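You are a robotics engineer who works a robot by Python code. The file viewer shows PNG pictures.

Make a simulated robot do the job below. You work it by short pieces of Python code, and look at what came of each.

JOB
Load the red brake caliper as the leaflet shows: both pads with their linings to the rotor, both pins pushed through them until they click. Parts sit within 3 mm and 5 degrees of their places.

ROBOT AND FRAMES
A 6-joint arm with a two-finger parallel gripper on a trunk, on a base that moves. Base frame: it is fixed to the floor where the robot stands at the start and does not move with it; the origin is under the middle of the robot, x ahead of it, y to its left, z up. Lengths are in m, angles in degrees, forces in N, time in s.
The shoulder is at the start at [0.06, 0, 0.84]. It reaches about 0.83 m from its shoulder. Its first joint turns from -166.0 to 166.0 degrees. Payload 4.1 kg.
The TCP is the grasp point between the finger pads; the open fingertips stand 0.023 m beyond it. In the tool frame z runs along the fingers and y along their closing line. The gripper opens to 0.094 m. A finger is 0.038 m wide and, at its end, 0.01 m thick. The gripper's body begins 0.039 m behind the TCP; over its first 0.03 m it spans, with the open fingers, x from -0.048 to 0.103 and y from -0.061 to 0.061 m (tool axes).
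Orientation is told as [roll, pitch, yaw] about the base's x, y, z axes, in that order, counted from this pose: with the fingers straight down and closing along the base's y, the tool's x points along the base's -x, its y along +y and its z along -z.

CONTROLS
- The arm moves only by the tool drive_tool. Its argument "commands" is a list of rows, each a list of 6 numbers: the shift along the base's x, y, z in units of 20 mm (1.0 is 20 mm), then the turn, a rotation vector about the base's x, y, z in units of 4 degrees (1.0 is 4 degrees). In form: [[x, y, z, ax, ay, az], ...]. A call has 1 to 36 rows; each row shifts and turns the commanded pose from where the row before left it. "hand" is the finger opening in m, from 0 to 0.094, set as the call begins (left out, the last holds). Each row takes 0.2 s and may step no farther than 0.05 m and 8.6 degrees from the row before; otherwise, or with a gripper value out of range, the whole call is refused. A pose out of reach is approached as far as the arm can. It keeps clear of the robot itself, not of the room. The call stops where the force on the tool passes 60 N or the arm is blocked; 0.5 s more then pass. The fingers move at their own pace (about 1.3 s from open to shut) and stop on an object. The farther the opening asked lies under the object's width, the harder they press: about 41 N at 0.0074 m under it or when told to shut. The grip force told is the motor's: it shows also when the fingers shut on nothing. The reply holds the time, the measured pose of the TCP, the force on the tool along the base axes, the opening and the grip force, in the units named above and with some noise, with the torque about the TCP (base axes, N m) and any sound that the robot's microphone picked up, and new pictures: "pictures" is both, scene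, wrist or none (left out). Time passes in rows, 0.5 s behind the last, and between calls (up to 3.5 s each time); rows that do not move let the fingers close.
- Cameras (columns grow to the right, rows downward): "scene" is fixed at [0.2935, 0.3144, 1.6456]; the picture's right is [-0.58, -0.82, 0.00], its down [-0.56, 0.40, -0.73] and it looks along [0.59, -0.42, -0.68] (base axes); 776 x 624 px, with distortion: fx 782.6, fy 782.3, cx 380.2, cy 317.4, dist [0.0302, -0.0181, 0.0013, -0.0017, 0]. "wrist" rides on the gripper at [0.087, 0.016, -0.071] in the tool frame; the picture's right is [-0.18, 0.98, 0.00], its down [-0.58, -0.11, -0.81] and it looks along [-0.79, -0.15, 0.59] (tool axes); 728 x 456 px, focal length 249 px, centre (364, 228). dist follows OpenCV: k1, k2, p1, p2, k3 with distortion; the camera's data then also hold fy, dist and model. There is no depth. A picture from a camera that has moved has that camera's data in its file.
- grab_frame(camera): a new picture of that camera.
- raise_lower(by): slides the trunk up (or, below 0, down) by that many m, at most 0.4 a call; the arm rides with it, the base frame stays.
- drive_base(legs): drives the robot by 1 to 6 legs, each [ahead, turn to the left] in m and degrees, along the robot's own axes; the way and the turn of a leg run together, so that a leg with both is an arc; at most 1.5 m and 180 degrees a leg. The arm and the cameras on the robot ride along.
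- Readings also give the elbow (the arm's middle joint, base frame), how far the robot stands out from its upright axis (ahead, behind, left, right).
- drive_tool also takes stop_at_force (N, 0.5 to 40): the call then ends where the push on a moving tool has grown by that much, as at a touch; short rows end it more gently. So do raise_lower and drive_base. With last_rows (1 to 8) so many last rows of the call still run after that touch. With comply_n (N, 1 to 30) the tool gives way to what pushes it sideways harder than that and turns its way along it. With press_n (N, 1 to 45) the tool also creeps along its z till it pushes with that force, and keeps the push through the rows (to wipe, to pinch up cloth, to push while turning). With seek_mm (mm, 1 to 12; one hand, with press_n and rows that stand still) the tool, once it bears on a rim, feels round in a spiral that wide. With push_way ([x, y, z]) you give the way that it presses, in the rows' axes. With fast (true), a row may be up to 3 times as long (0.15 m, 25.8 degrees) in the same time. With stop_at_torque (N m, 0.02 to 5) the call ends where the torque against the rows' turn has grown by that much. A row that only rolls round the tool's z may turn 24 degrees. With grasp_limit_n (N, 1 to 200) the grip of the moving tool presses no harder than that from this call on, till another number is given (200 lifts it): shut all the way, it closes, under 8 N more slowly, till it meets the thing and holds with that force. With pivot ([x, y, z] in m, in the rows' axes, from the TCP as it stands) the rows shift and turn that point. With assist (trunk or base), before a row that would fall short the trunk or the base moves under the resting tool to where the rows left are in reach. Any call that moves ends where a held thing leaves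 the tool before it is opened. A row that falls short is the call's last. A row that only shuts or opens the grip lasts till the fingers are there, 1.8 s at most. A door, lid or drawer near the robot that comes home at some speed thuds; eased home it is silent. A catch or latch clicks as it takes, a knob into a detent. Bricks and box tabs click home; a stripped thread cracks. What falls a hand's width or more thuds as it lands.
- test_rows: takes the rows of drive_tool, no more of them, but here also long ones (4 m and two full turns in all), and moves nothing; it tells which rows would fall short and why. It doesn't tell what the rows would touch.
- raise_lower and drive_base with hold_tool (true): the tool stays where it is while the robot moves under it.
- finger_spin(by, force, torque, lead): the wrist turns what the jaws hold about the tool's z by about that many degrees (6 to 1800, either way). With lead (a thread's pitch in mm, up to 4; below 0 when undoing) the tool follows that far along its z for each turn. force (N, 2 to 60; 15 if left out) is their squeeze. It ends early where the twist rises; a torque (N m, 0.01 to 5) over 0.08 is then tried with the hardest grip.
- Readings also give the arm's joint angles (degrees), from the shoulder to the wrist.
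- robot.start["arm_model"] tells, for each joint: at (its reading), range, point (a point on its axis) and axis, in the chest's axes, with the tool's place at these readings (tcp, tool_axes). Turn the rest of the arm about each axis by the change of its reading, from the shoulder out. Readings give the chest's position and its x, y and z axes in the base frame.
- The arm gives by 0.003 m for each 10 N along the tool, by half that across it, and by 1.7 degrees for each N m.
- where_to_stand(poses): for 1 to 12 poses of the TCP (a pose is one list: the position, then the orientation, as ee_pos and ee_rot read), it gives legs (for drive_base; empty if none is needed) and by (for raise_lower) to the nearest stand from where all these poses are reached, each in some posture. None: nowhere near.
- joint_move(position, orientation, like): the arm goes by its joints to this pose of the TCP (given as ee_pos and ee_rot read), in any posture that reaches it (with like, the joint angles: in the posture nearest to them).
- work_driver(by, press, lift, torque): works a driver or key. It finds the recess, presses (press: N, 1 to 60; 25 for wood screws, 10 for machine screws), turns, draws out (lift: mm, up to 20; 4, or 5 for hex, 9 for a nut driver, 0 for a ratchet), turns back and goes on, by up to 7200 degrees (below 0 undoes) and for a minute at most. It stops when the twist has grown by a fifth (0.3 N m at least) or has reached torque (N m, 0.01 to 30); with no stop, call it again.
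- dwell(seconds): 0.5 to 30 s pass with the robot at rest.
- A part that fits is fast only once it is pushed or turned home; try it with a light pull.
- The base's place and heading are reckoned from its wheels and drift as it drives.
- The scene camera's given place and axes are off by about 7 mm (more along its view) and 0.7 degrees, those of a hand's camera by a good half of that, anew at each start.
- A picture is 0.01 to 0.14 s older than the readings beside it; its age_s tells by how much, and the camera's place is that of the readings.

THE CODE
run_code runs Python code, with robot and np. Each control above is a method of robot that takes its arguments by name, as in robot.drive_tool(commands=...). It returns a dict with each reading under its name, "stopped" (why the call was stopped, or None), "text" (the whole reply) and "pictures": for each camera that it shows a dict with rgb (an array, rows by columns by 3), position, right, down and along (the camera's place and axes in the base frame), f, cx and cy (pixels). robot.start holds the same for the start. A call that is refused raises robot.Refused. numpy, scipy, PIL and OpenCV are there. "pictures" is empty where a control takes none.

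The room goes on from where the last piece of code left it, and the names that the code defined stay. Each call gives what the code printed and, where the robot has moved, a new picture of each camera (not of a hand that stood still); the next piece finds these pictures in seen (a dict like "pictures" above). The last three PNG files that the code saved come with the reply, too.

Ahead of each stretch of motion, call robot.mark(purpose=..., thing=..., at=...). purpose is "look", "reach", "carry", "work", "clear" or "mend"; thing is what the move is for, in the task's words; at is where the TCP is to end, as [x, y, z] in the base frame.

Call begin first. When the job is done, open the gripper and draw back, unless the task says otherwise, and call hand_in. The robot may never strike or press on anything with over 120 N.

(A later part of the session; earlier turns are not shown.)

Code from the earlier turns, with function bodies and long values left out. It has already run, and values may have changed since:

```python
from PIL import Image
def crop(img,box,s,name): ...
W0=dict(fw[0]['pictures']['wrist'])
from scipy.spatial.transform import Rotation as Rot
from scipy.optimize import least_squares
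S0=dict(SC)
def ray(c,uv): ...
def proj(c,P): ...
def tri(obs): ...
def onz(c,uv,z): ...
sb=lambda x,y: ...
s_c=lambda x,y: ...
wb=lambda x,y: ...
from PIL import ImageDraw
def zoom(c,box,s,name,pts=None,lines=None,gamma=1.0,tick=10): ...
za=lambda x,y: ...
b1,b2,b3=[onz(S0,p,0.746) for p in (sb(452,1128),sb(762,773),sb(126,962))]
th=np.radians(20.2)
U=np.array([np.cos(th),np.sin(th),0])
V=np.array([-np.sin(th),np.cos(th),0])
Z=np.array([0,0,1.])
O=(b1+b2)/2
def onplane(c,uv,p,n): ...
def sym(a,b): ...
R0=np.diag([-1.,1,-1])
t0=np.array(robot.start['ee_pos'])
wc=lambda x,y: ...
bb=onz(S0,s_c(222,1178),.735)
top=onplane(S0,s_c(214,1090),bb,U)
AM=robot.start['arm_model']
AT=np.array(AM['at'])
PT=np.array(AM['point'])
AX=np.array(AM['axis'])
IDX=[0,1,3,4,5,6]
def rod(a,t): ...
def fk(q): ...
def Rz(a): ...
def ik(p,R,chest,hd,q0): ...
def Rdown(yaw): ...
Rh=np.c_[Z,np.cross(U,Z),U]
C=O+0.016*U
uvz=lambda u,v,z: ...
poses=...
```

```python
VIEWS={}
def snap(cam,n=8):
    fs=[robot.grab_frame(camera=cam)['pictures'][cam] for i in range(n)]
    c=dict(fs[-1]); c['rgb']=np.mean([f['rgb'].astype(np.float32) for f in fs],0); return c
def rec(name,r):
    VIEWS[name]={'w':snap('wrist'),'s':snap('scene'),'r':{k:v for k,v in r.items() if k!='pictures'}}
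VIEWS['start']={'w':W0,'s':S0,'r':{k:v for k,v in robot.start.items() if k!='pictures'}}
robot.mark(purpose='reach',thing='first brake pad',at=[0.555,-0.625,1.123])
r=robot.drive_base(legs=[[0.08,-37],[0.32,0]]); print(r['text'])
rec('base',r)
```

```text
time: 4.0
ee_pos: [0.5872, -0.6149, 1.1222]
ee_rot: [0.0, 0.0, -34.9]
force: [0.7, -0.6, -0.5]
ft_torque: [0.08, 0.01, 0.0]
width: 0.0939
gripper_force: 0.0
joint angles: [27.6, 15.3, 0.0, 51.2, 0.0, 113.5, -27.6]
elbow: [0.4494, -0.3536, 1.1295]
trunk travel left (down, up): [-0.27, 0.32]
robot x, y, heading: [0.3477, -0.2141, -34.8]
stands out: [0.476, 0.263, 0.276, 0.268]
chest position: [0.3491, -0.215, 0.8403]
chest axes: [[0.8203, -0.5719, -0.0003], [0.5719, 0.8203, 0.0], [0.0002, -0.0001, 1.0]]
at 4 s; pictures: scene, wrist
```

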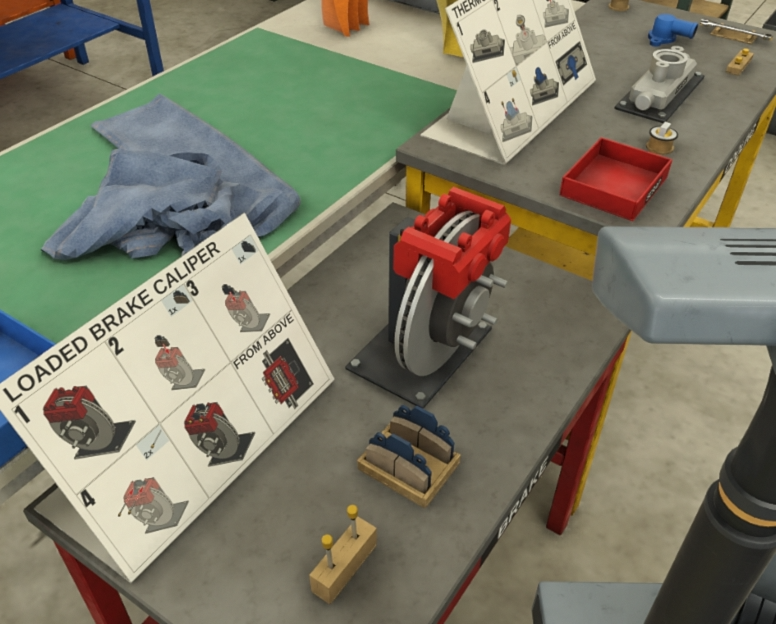

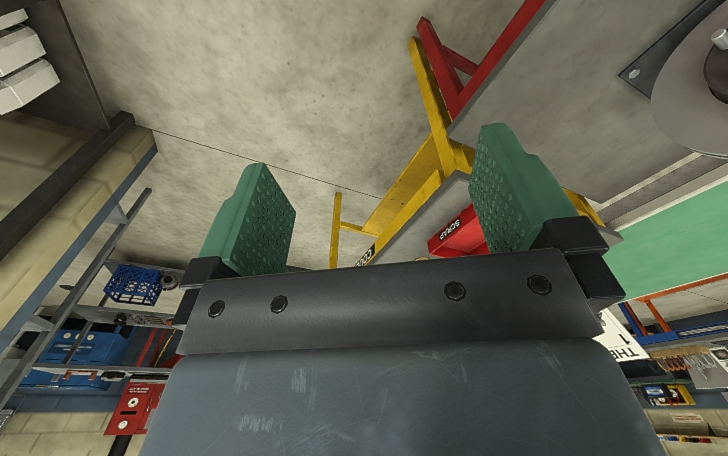

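```python
def Rof(e): return Rot.from_euler('xyz',e,degrees=True).as_matrix()@R0
def Eof(R): return Rot.from_matrix(R@R0.T).as_euler('xyz',degrees=True)
ST={'p':np.array(r['ee_pos']),'R':Rof(r['ee_rot']),'r':r}
touvz=lambda p:np.array([np.dot(p,U),np.dot(p,V),p[2]])
def rows_from(ps,Rs):
    return [list(map(float,np.r_[(ps[i+1]-ps[i])/.02,Rot.from_matrix(Rs[i+1]@Rs[i].T).as_rotvec(degrees=True)/4])) for i in range(len(ps)-1)]
def plan(p,R=None,via=None,step=.03,ang=6.5,nmin=1,ease=True):
    p0,Ra=ST['p'],ST['R']; R=Ra if R is None else R; p=np.array(p,float)
    rv=Rot.from_matrix(R@Ra.T).as_rotvec()
    ctrl=[p0]+([] if via is None else list(via))+[p]
    def bez(s):
        c=[np.array(x) for x in ctrl]
        while len(c)>1:c=[a*(1-s)+b*s for a,b in zip(c,c[1:])]
        return c[0]
    for n in range(nmin,37):
        t=np.linspace(0,1,n+1); s=0.4*t+0.6*(1-np.cos(np.pi*t))/2 if ease else t
        ps=[bez(x) for x in s]
        if max(np.linalg.norm(np.diff(ps,axis=0),axis=1))<=step+1e-9 and np.degrees(np.linalg.norm(rv))*np.diff(s).max()<=ang:break
    Rs=[Rot.from_rotvec(rv*x).as_matrix()@Ra for x in s]
    return rows_from(ps,Rs),ps,Rs
def run(rows,p,R,quiet=False,**kw):
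    r=robot.drive_tool(commands=rows,**kw); ST['r']=r
    if r['stopped']: ST['p']=np.array(r['ee_pos']);ST['R']=R
    else: ST['p']=np.array(p);ST['R']=R
    if not quiet: print(r['text'])
    print('stopped',r['stopped'],'uvz',touvz(r['ee_pos']),'err mm',touvz(np.array(r['ee_pos'])-p)*1000,'rot err',Rot.from_matrix(Rof(r['ee_rot'])@R.T).as_rotvec(degrees=True),'F uvz',touvz(r['force']))
    return r
def go(p,R=None,via=None,step=.03,ang=6.5,nmin=1,ease=True,still=0,**kw):
    rows,ps,Rs=plan(p,R,via,step,ang,nmin,ease)
    return run(rows+[[0.]*6]*still,ps[-1],Rs[-1],**kw)
tgt=uvz(.69,-.57,1.10)
rows,ps,Rs=plan(tgt,Rdown(10),via=[uvz(.57,-.74,1.12)])
print(robot.test_rows(commands=rows)['text'])
robot.mark(purpose='reach',thing='first brake pad',at=[0.80,-0.078,0.826])
r=go(tgt,Rdown(10),via=[uvz(.57,-.74,1.12)],step=.04,hand=0.094)
rec('pass1',r)
zoom(VIEWS['pass1']['w'],(270,130,490,290),6.5,'a.png')
```

```text
every row is in reach
time: 7.3
ee_pos: [0.8448, -0.2953, 1.1001]
ee_rot: [-0.2, 0.0, 9.8]
force: [0.2, -0.3, 0.0]
ft_torque: [0.01, 0.0, 0.04]
width: 0.0939
gripper_force: 0.0
joint angles: [-29.1, 22.3, 0.0, 45.5, -0.2, 112.2, -15.7]
elbow: [0.5473, -0.2659, 1.1142]
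joints allow a turn about the tool's z of: [180.0, -150.0]
trunk travel left (down, up): [-0.27, 0.32]
robot x, y, heading: [0.3474, -0.214, -34.8]
stands out: [0.511, 0.263, 0.276, 0.268]
chest position: [0.3486, -0.2148, 0.8403]
chest axes: [[0.8199, -0.5725, 0.0001], [0.5725, 0.8199, 0.0001], [-0.0001, 0.0, 1.0]]
stopped None uvz [ 0.6909 -0.5688  1.1001] err mm [0.8723 1.1551 0.1   ] rot err [-0.197  -0.0344 -0.2   ] F uvz [ 0.0841 -0.3506  0.    ]
at 7 s; pictures: scene, wrist, a.png
```

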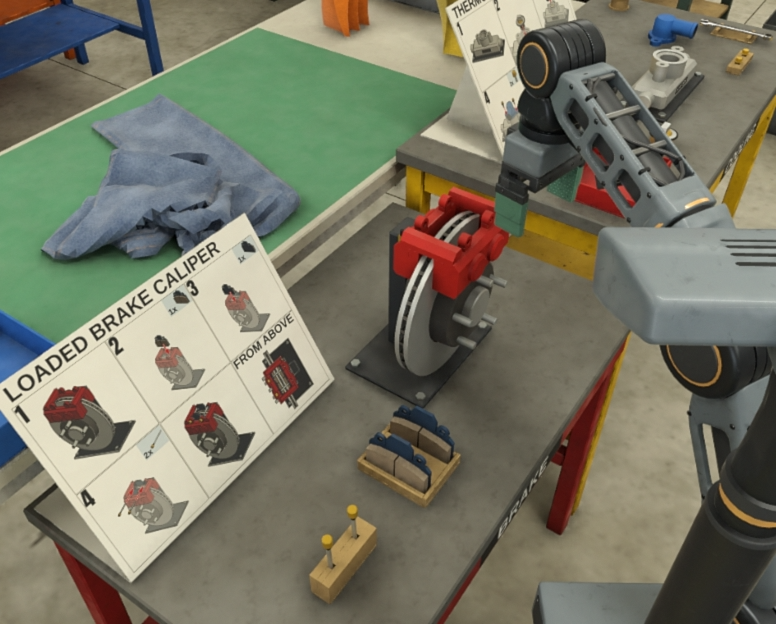

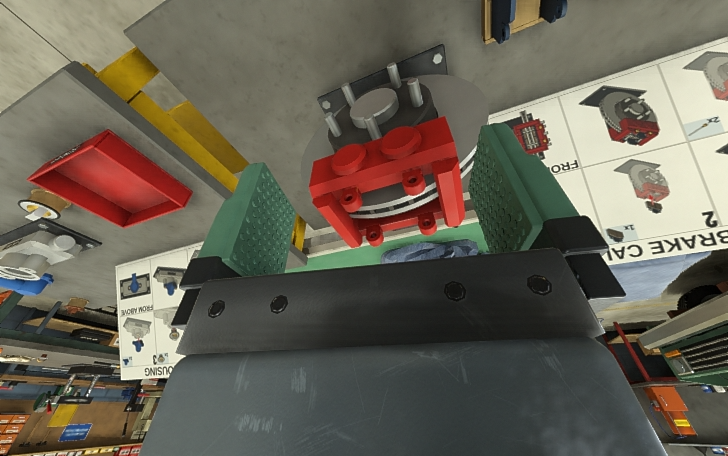

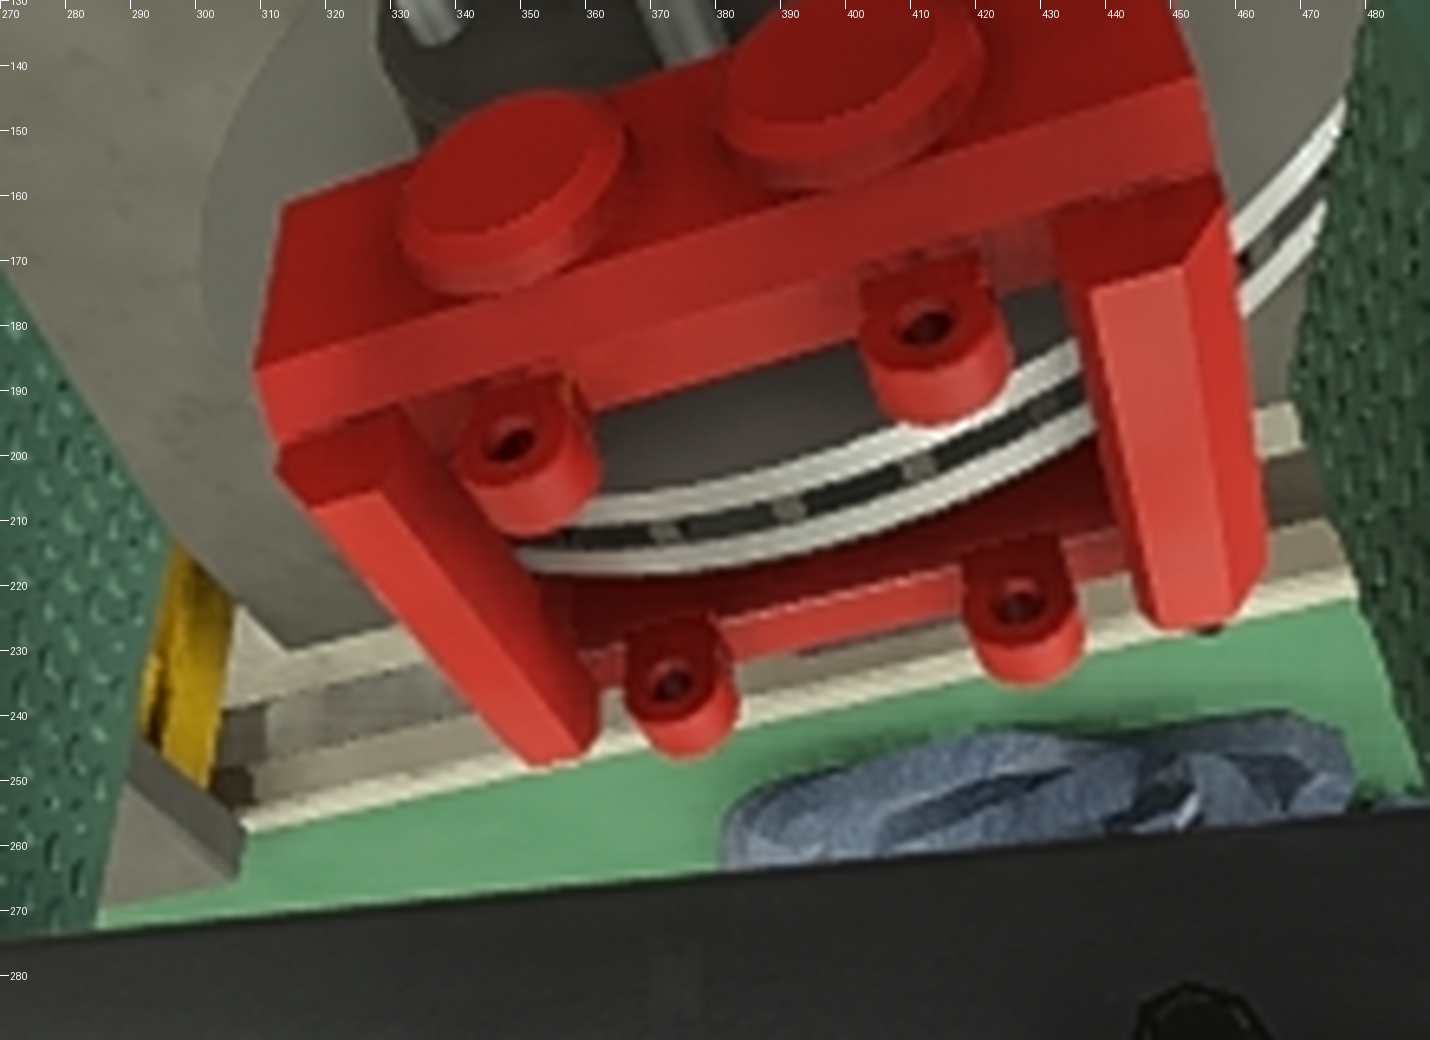

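```python
w=VIEWS['pass1']['w']; z1=lambda x,y:np.array([270+x/6.5,130+y/6.5])
for a,b in [((832,624),(924,324)),((1062,398),(512,440)),((402,444),(1018,602))]:
    P,e=tri([(S0,za(*a)),(w,z1(*b))]);print(touvz(P),e)
r=go(uvz(.720,-.350,.895),Rdown(20),via=[uvz(.71,-.36,1.08)],step=.035,hand=0.03)
rec('pad1a',r)
zoom(VIEWS['pad1a']['w'],(240,60,480,270),5.5,'a.png',gamma=.7)
zoom(VIEWS['pad1a']['s'],(340,330,500,510),6,'b.png',gamma=.7)
```

```text
[ 0.7541 -0.5501  1.0125] [array([-0.8, -1.7]), array([ 0. , -3.1])]
[ 0.7501 -0.6053  1.0178] [array([-0.6, -1.8]), array([ 0.1, -3. ])]
[ 0.8193 -0.5491  1.0132] [array([-0.1, -0.4]), array([ 0.1, -0.6])]
time: 10.2
ee_pos: [0.7964, -0.0817, 0.8965]
ee_rot: [-0.2, 0.2, 20.0]
force: [0.3, 0.2, 0.4]
ft_torque: [0.01, 0.01, 0.01]
width: 0.0297
gripper_force: 0.2
joint angles: [-57.7, 12.3, 0.0, 94.8, -0.2, 72.9, 2.8]
elbow: [0.491, -0.2098, 1.1398]
joints allow a turn about the tool's z of: [170.0, -170.0]
trunk travel left (down, up): [-0.27, 0.32]
robot x, y, heading: [0.3474, -0.214, -34.8]
stands out: [0.347, 0.263, 0.419, 0.268]
chest position: [0.3487, -0.2147, 0.8403]
chest axes: [[0.8199, -0.5725, 0.0], [0.5725, 0.8199, -0.0001], [0.0001, 0.0001, 1.0]]
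stopped None uvz [ 0.7192 -0.3517  0.8965] err mm [-0.795  -1.6704  1.5   ] rot err [-0.2563  0.1195  0.0003] F uvz [0.3506 0.0841 0.4   ]
at 10 s; pictures: scene, wrist, a.png, b.png
```

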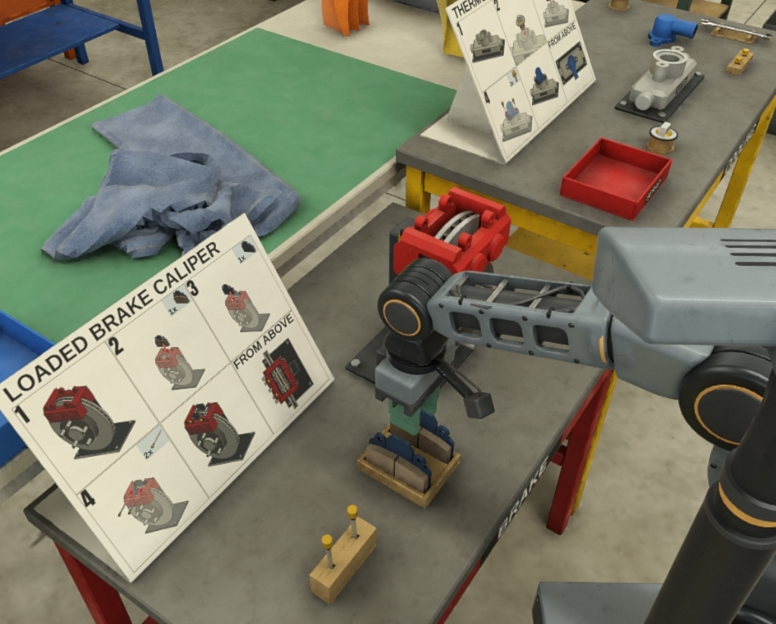

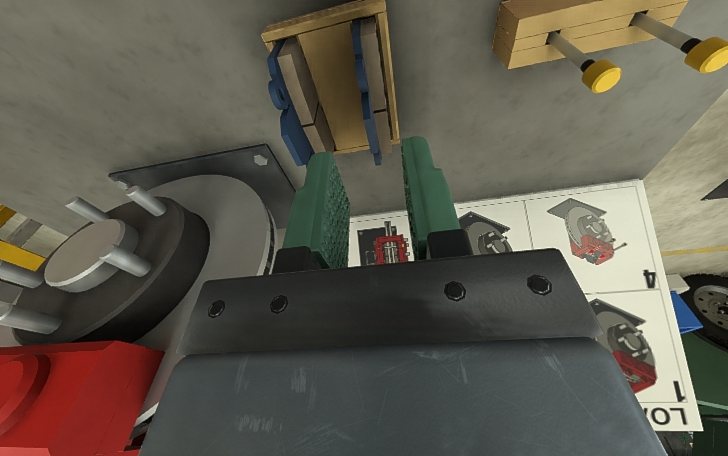

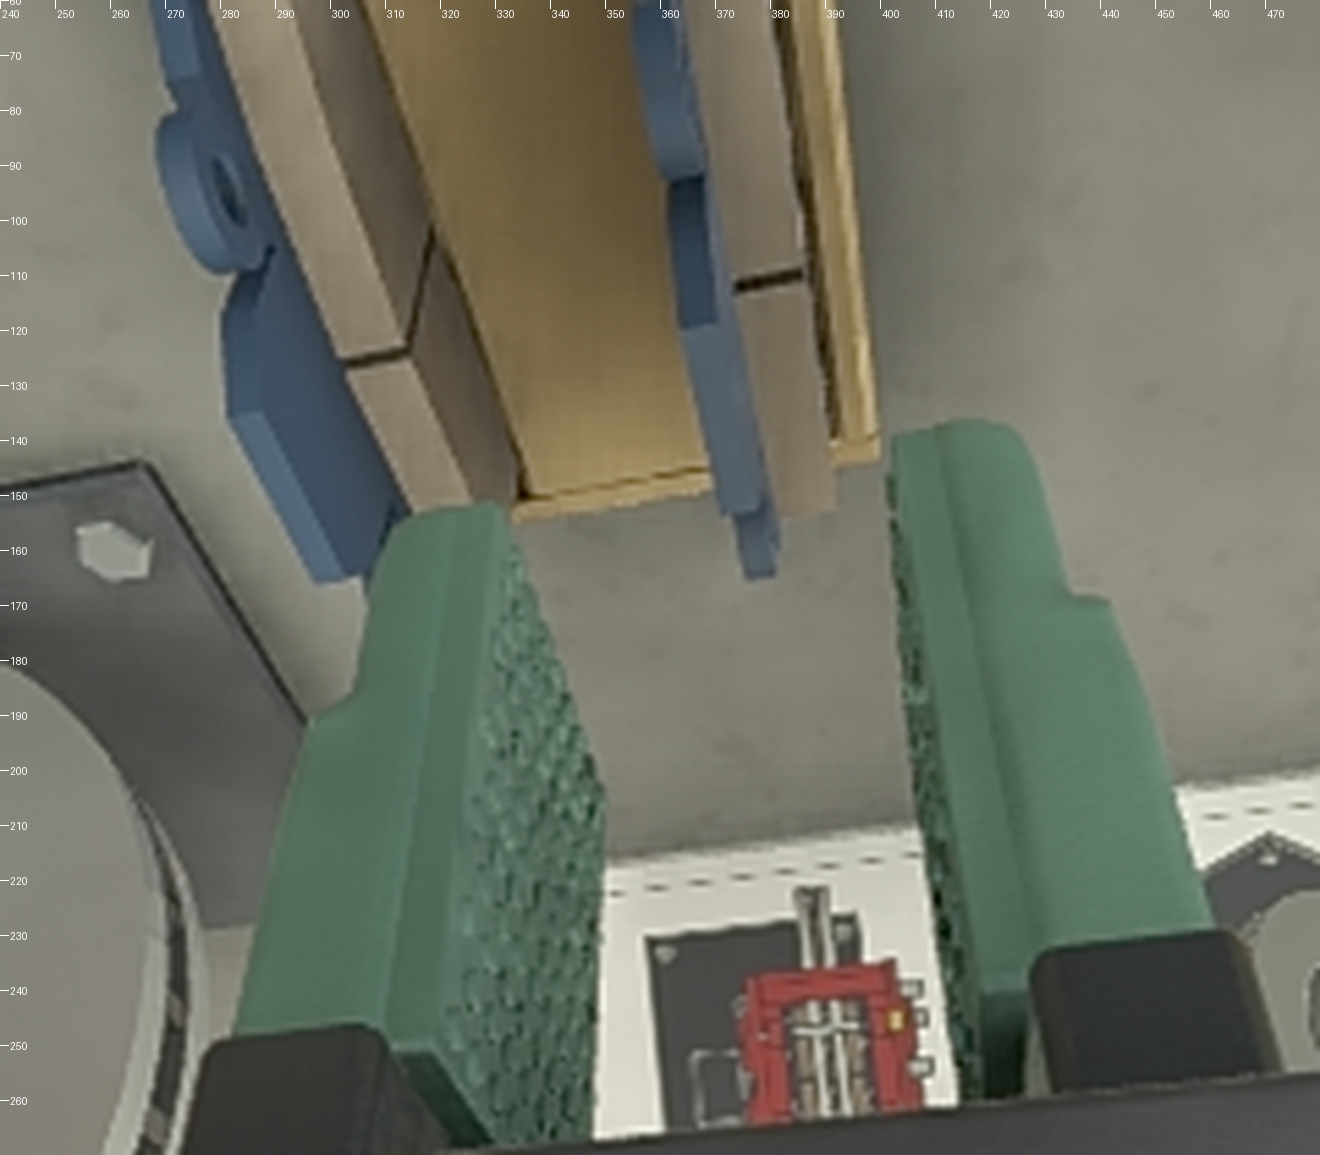

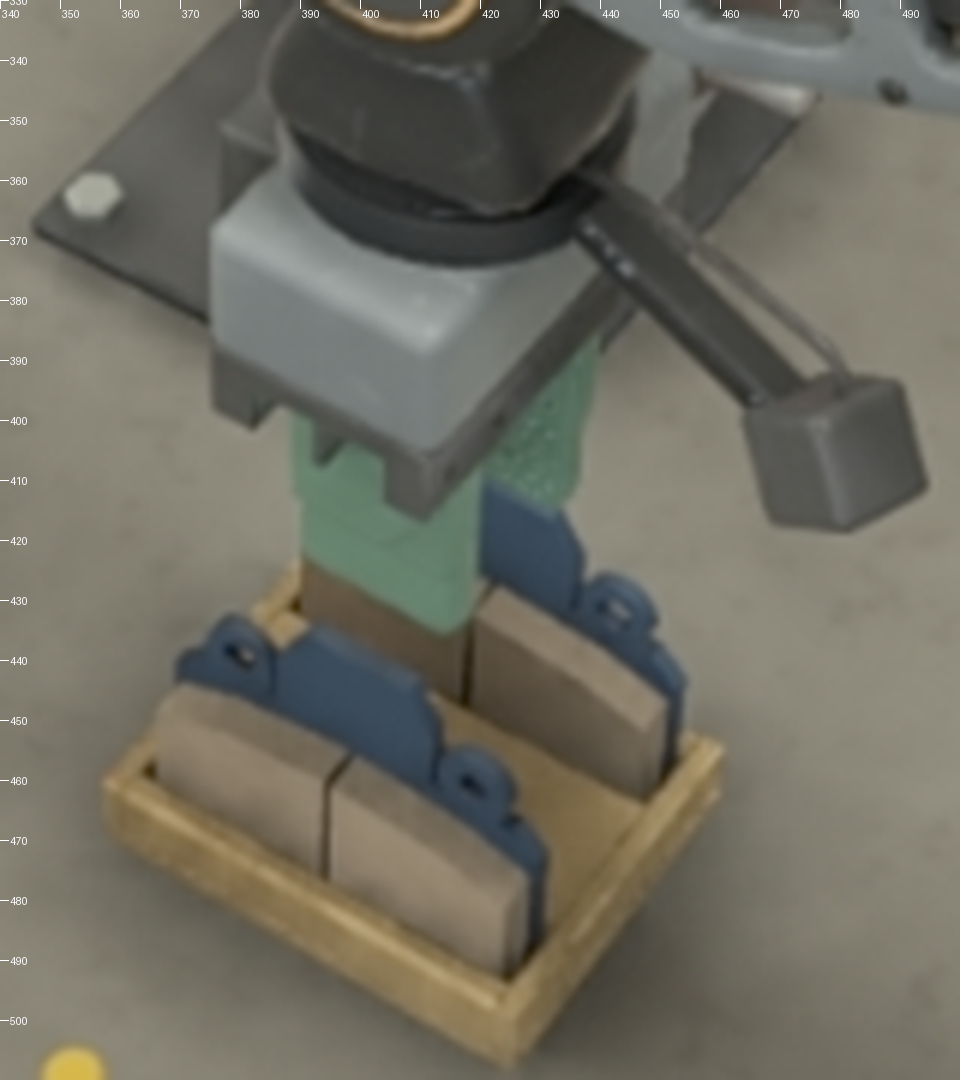

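```python
zoom(VIEWS['pad1a']['w'],(250,0,410,170),7,'a.png',gamma=.7)
zoom(VIEWS['pass1']['w'],(300,0,580,150),5.5,'b.png',gamma=.7)
zoom(VIEWS['pad1a']['w'],(0,130,300,400),4.5,'c.png',gamma=.7)
for k,v in VIEWS.items():
    R=Rof(v['r']['ee_rot']);w=v['w'];print(k,R.T@(w['position']-v['r']['ee_pos']),R.T@w['right'],R.T@w['down'],R.T@w['along'])
    q=np.array(v['r']['joint angles'])[IDX];a,b=fk(q);A=np.array(v['r']['chest axes']).T
    print('   fk',A@a+v['r']['chest position']-v['r']['ee_pos'],Eof(A@b),v['r']['ee_rot'])
print(seen['wrist']['position'],VIEWS['pad1a']['w']['position'],snap('wrist',1)['position'])
```

```text
start [ 0.0869  0.0166 -0.0698] [-0.1836  0.983  -0.0012] [-0.5812 -0.1095 -0.8064] [-0.7928 -0.1473  0.5914]
   fk [0.0004 0.001  0.0006] [-0.0011  0.0089  0.    ] [0.0, 0.0, 0.0]
base [ 0.0886  0.0176 -0.0694] [-0.1829  0.9831  0.0001] [-0.5814 -0.1081 -0.8064] [-0.7928 -0.1475  0.5914]
   fk [0.0014 0.0004 0.0001] [ -0.002    0.0238 -34.8836] [0.0, 0.0, -34.9]
pass1 [ 0.0877  0.0169 -0.069 ] [-0.1827  0.9832  0.001 ] [-0.5812 -0.1071 -0.8066] [-0.793 -0.148  0.591]
   fk [ 0.0007 -0.0001 -0.0008] [-0.1817  0.0516  9.7994] [-0.2, 0.0, 9.8]
pad1a [ 0.0855  0.0172 -0.0698] [-0.1837  0.983  -0.001 ] [-0.5803 -0.1092 -0.8071] [-0.7935 -0.1477  0.5904]
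   fk [ 0.0023  0.0003 -0.0004] [-0.1997  0.0039 20.0339] [-0.2, 0.2, 20.0]
[ 0.7103 -0.0945  0.9665] [ 0.7103 -0.0945  0.9665] [ 0.7103 -0.0945  0.9665]
at 10 s; pictures: a.png, b.png, c.png
```

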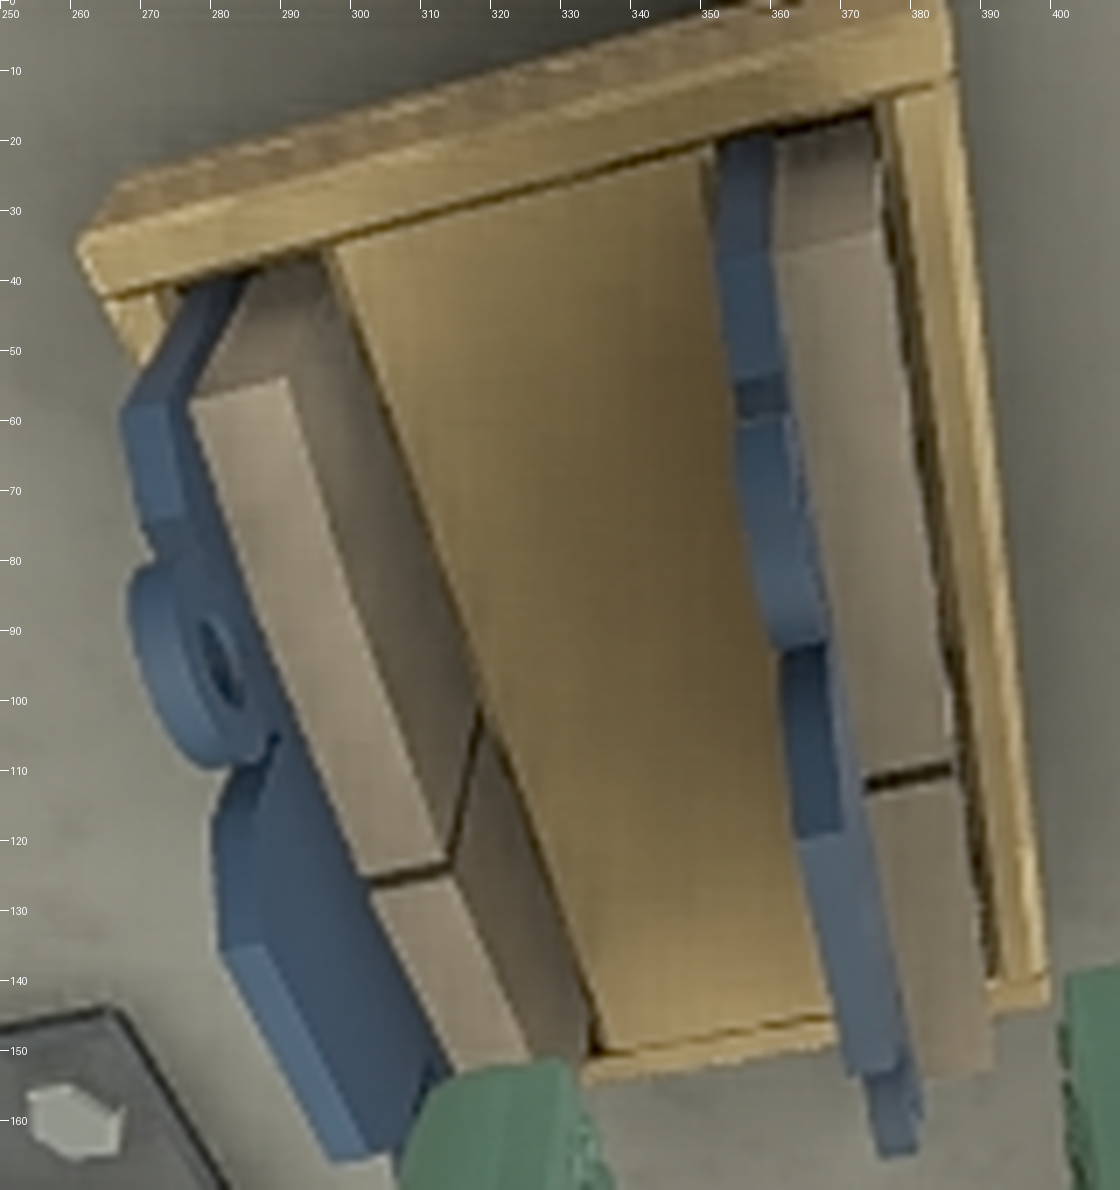

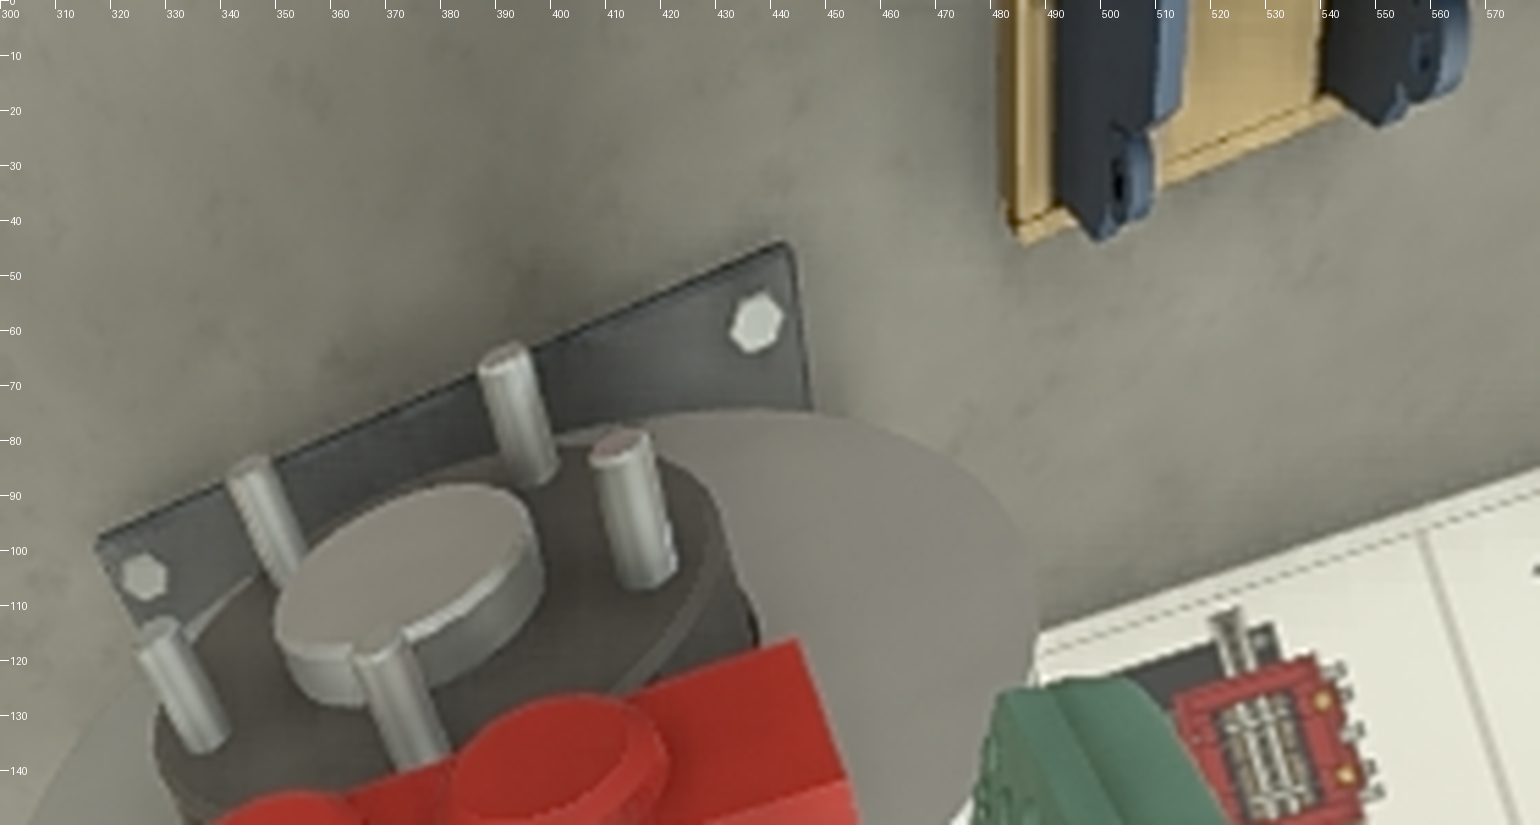

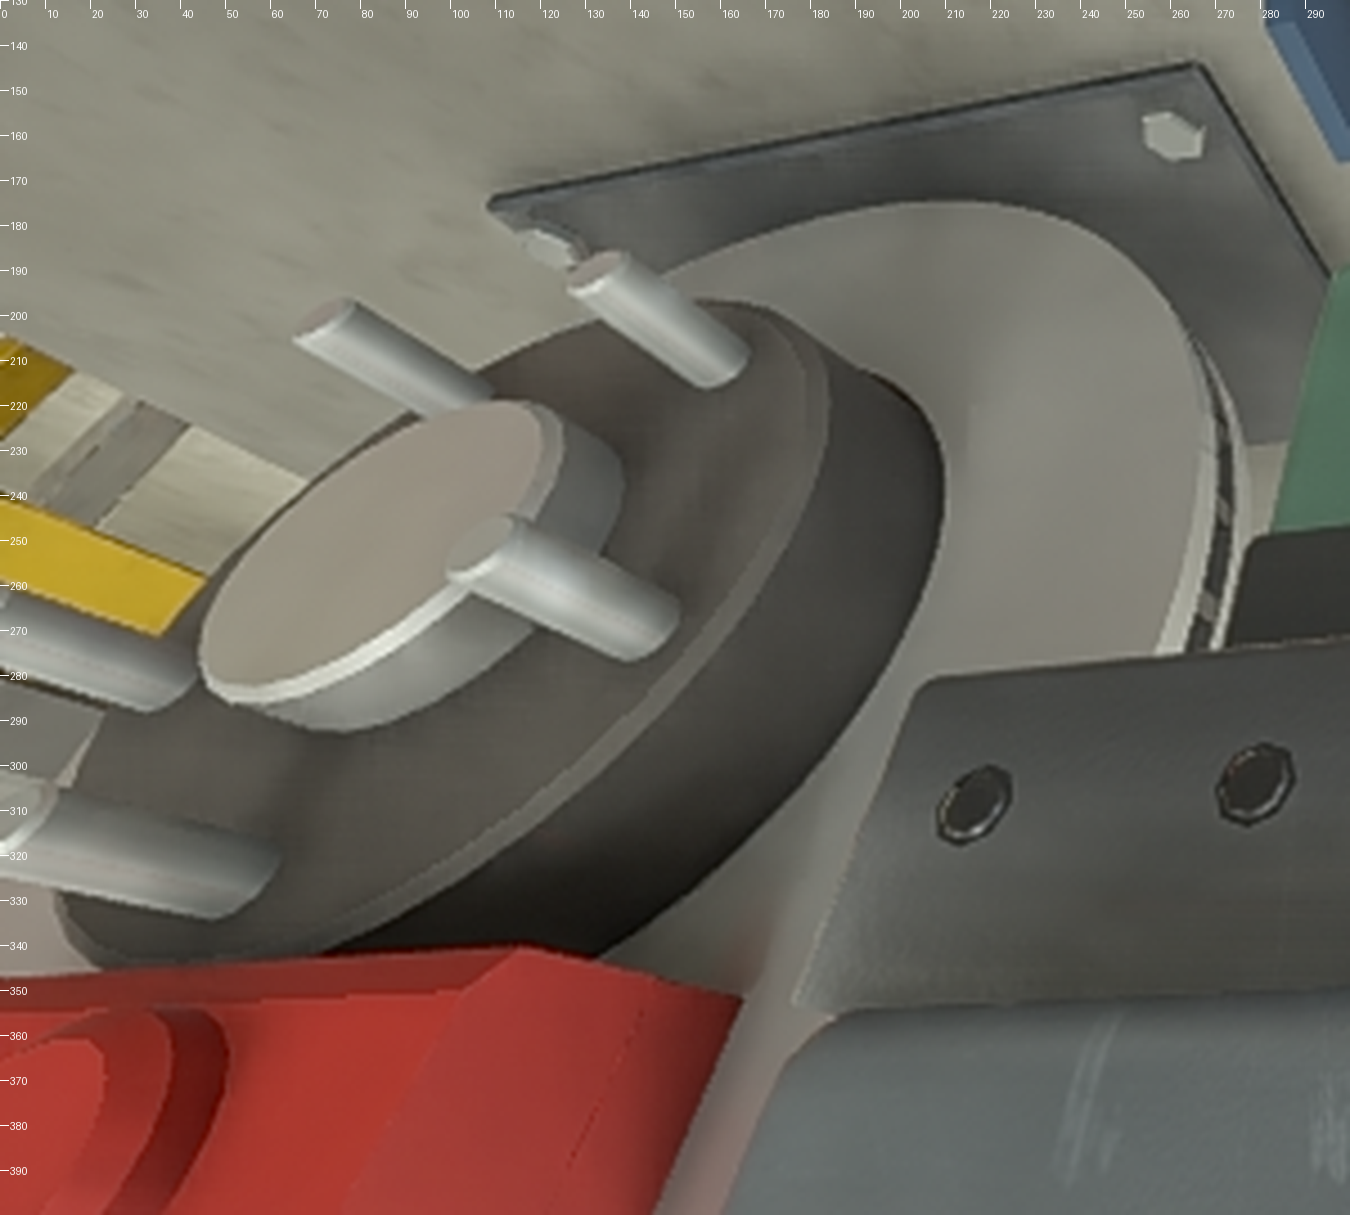

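```python
zoom(VIEWS['pad1a']['w'],(160,230,620,370),3.4,'a.png',gamma=.55,tick=20)
zoom(VIEWS['pass1']['s'],(480,120,600,245),9,'b.png',gamma=.7)
zoom(S0,(340,265,520,410),7.5,'c.png',gamma=.7)
```

```text
at 10 s; pictures: a.png, b.png, c.png
```

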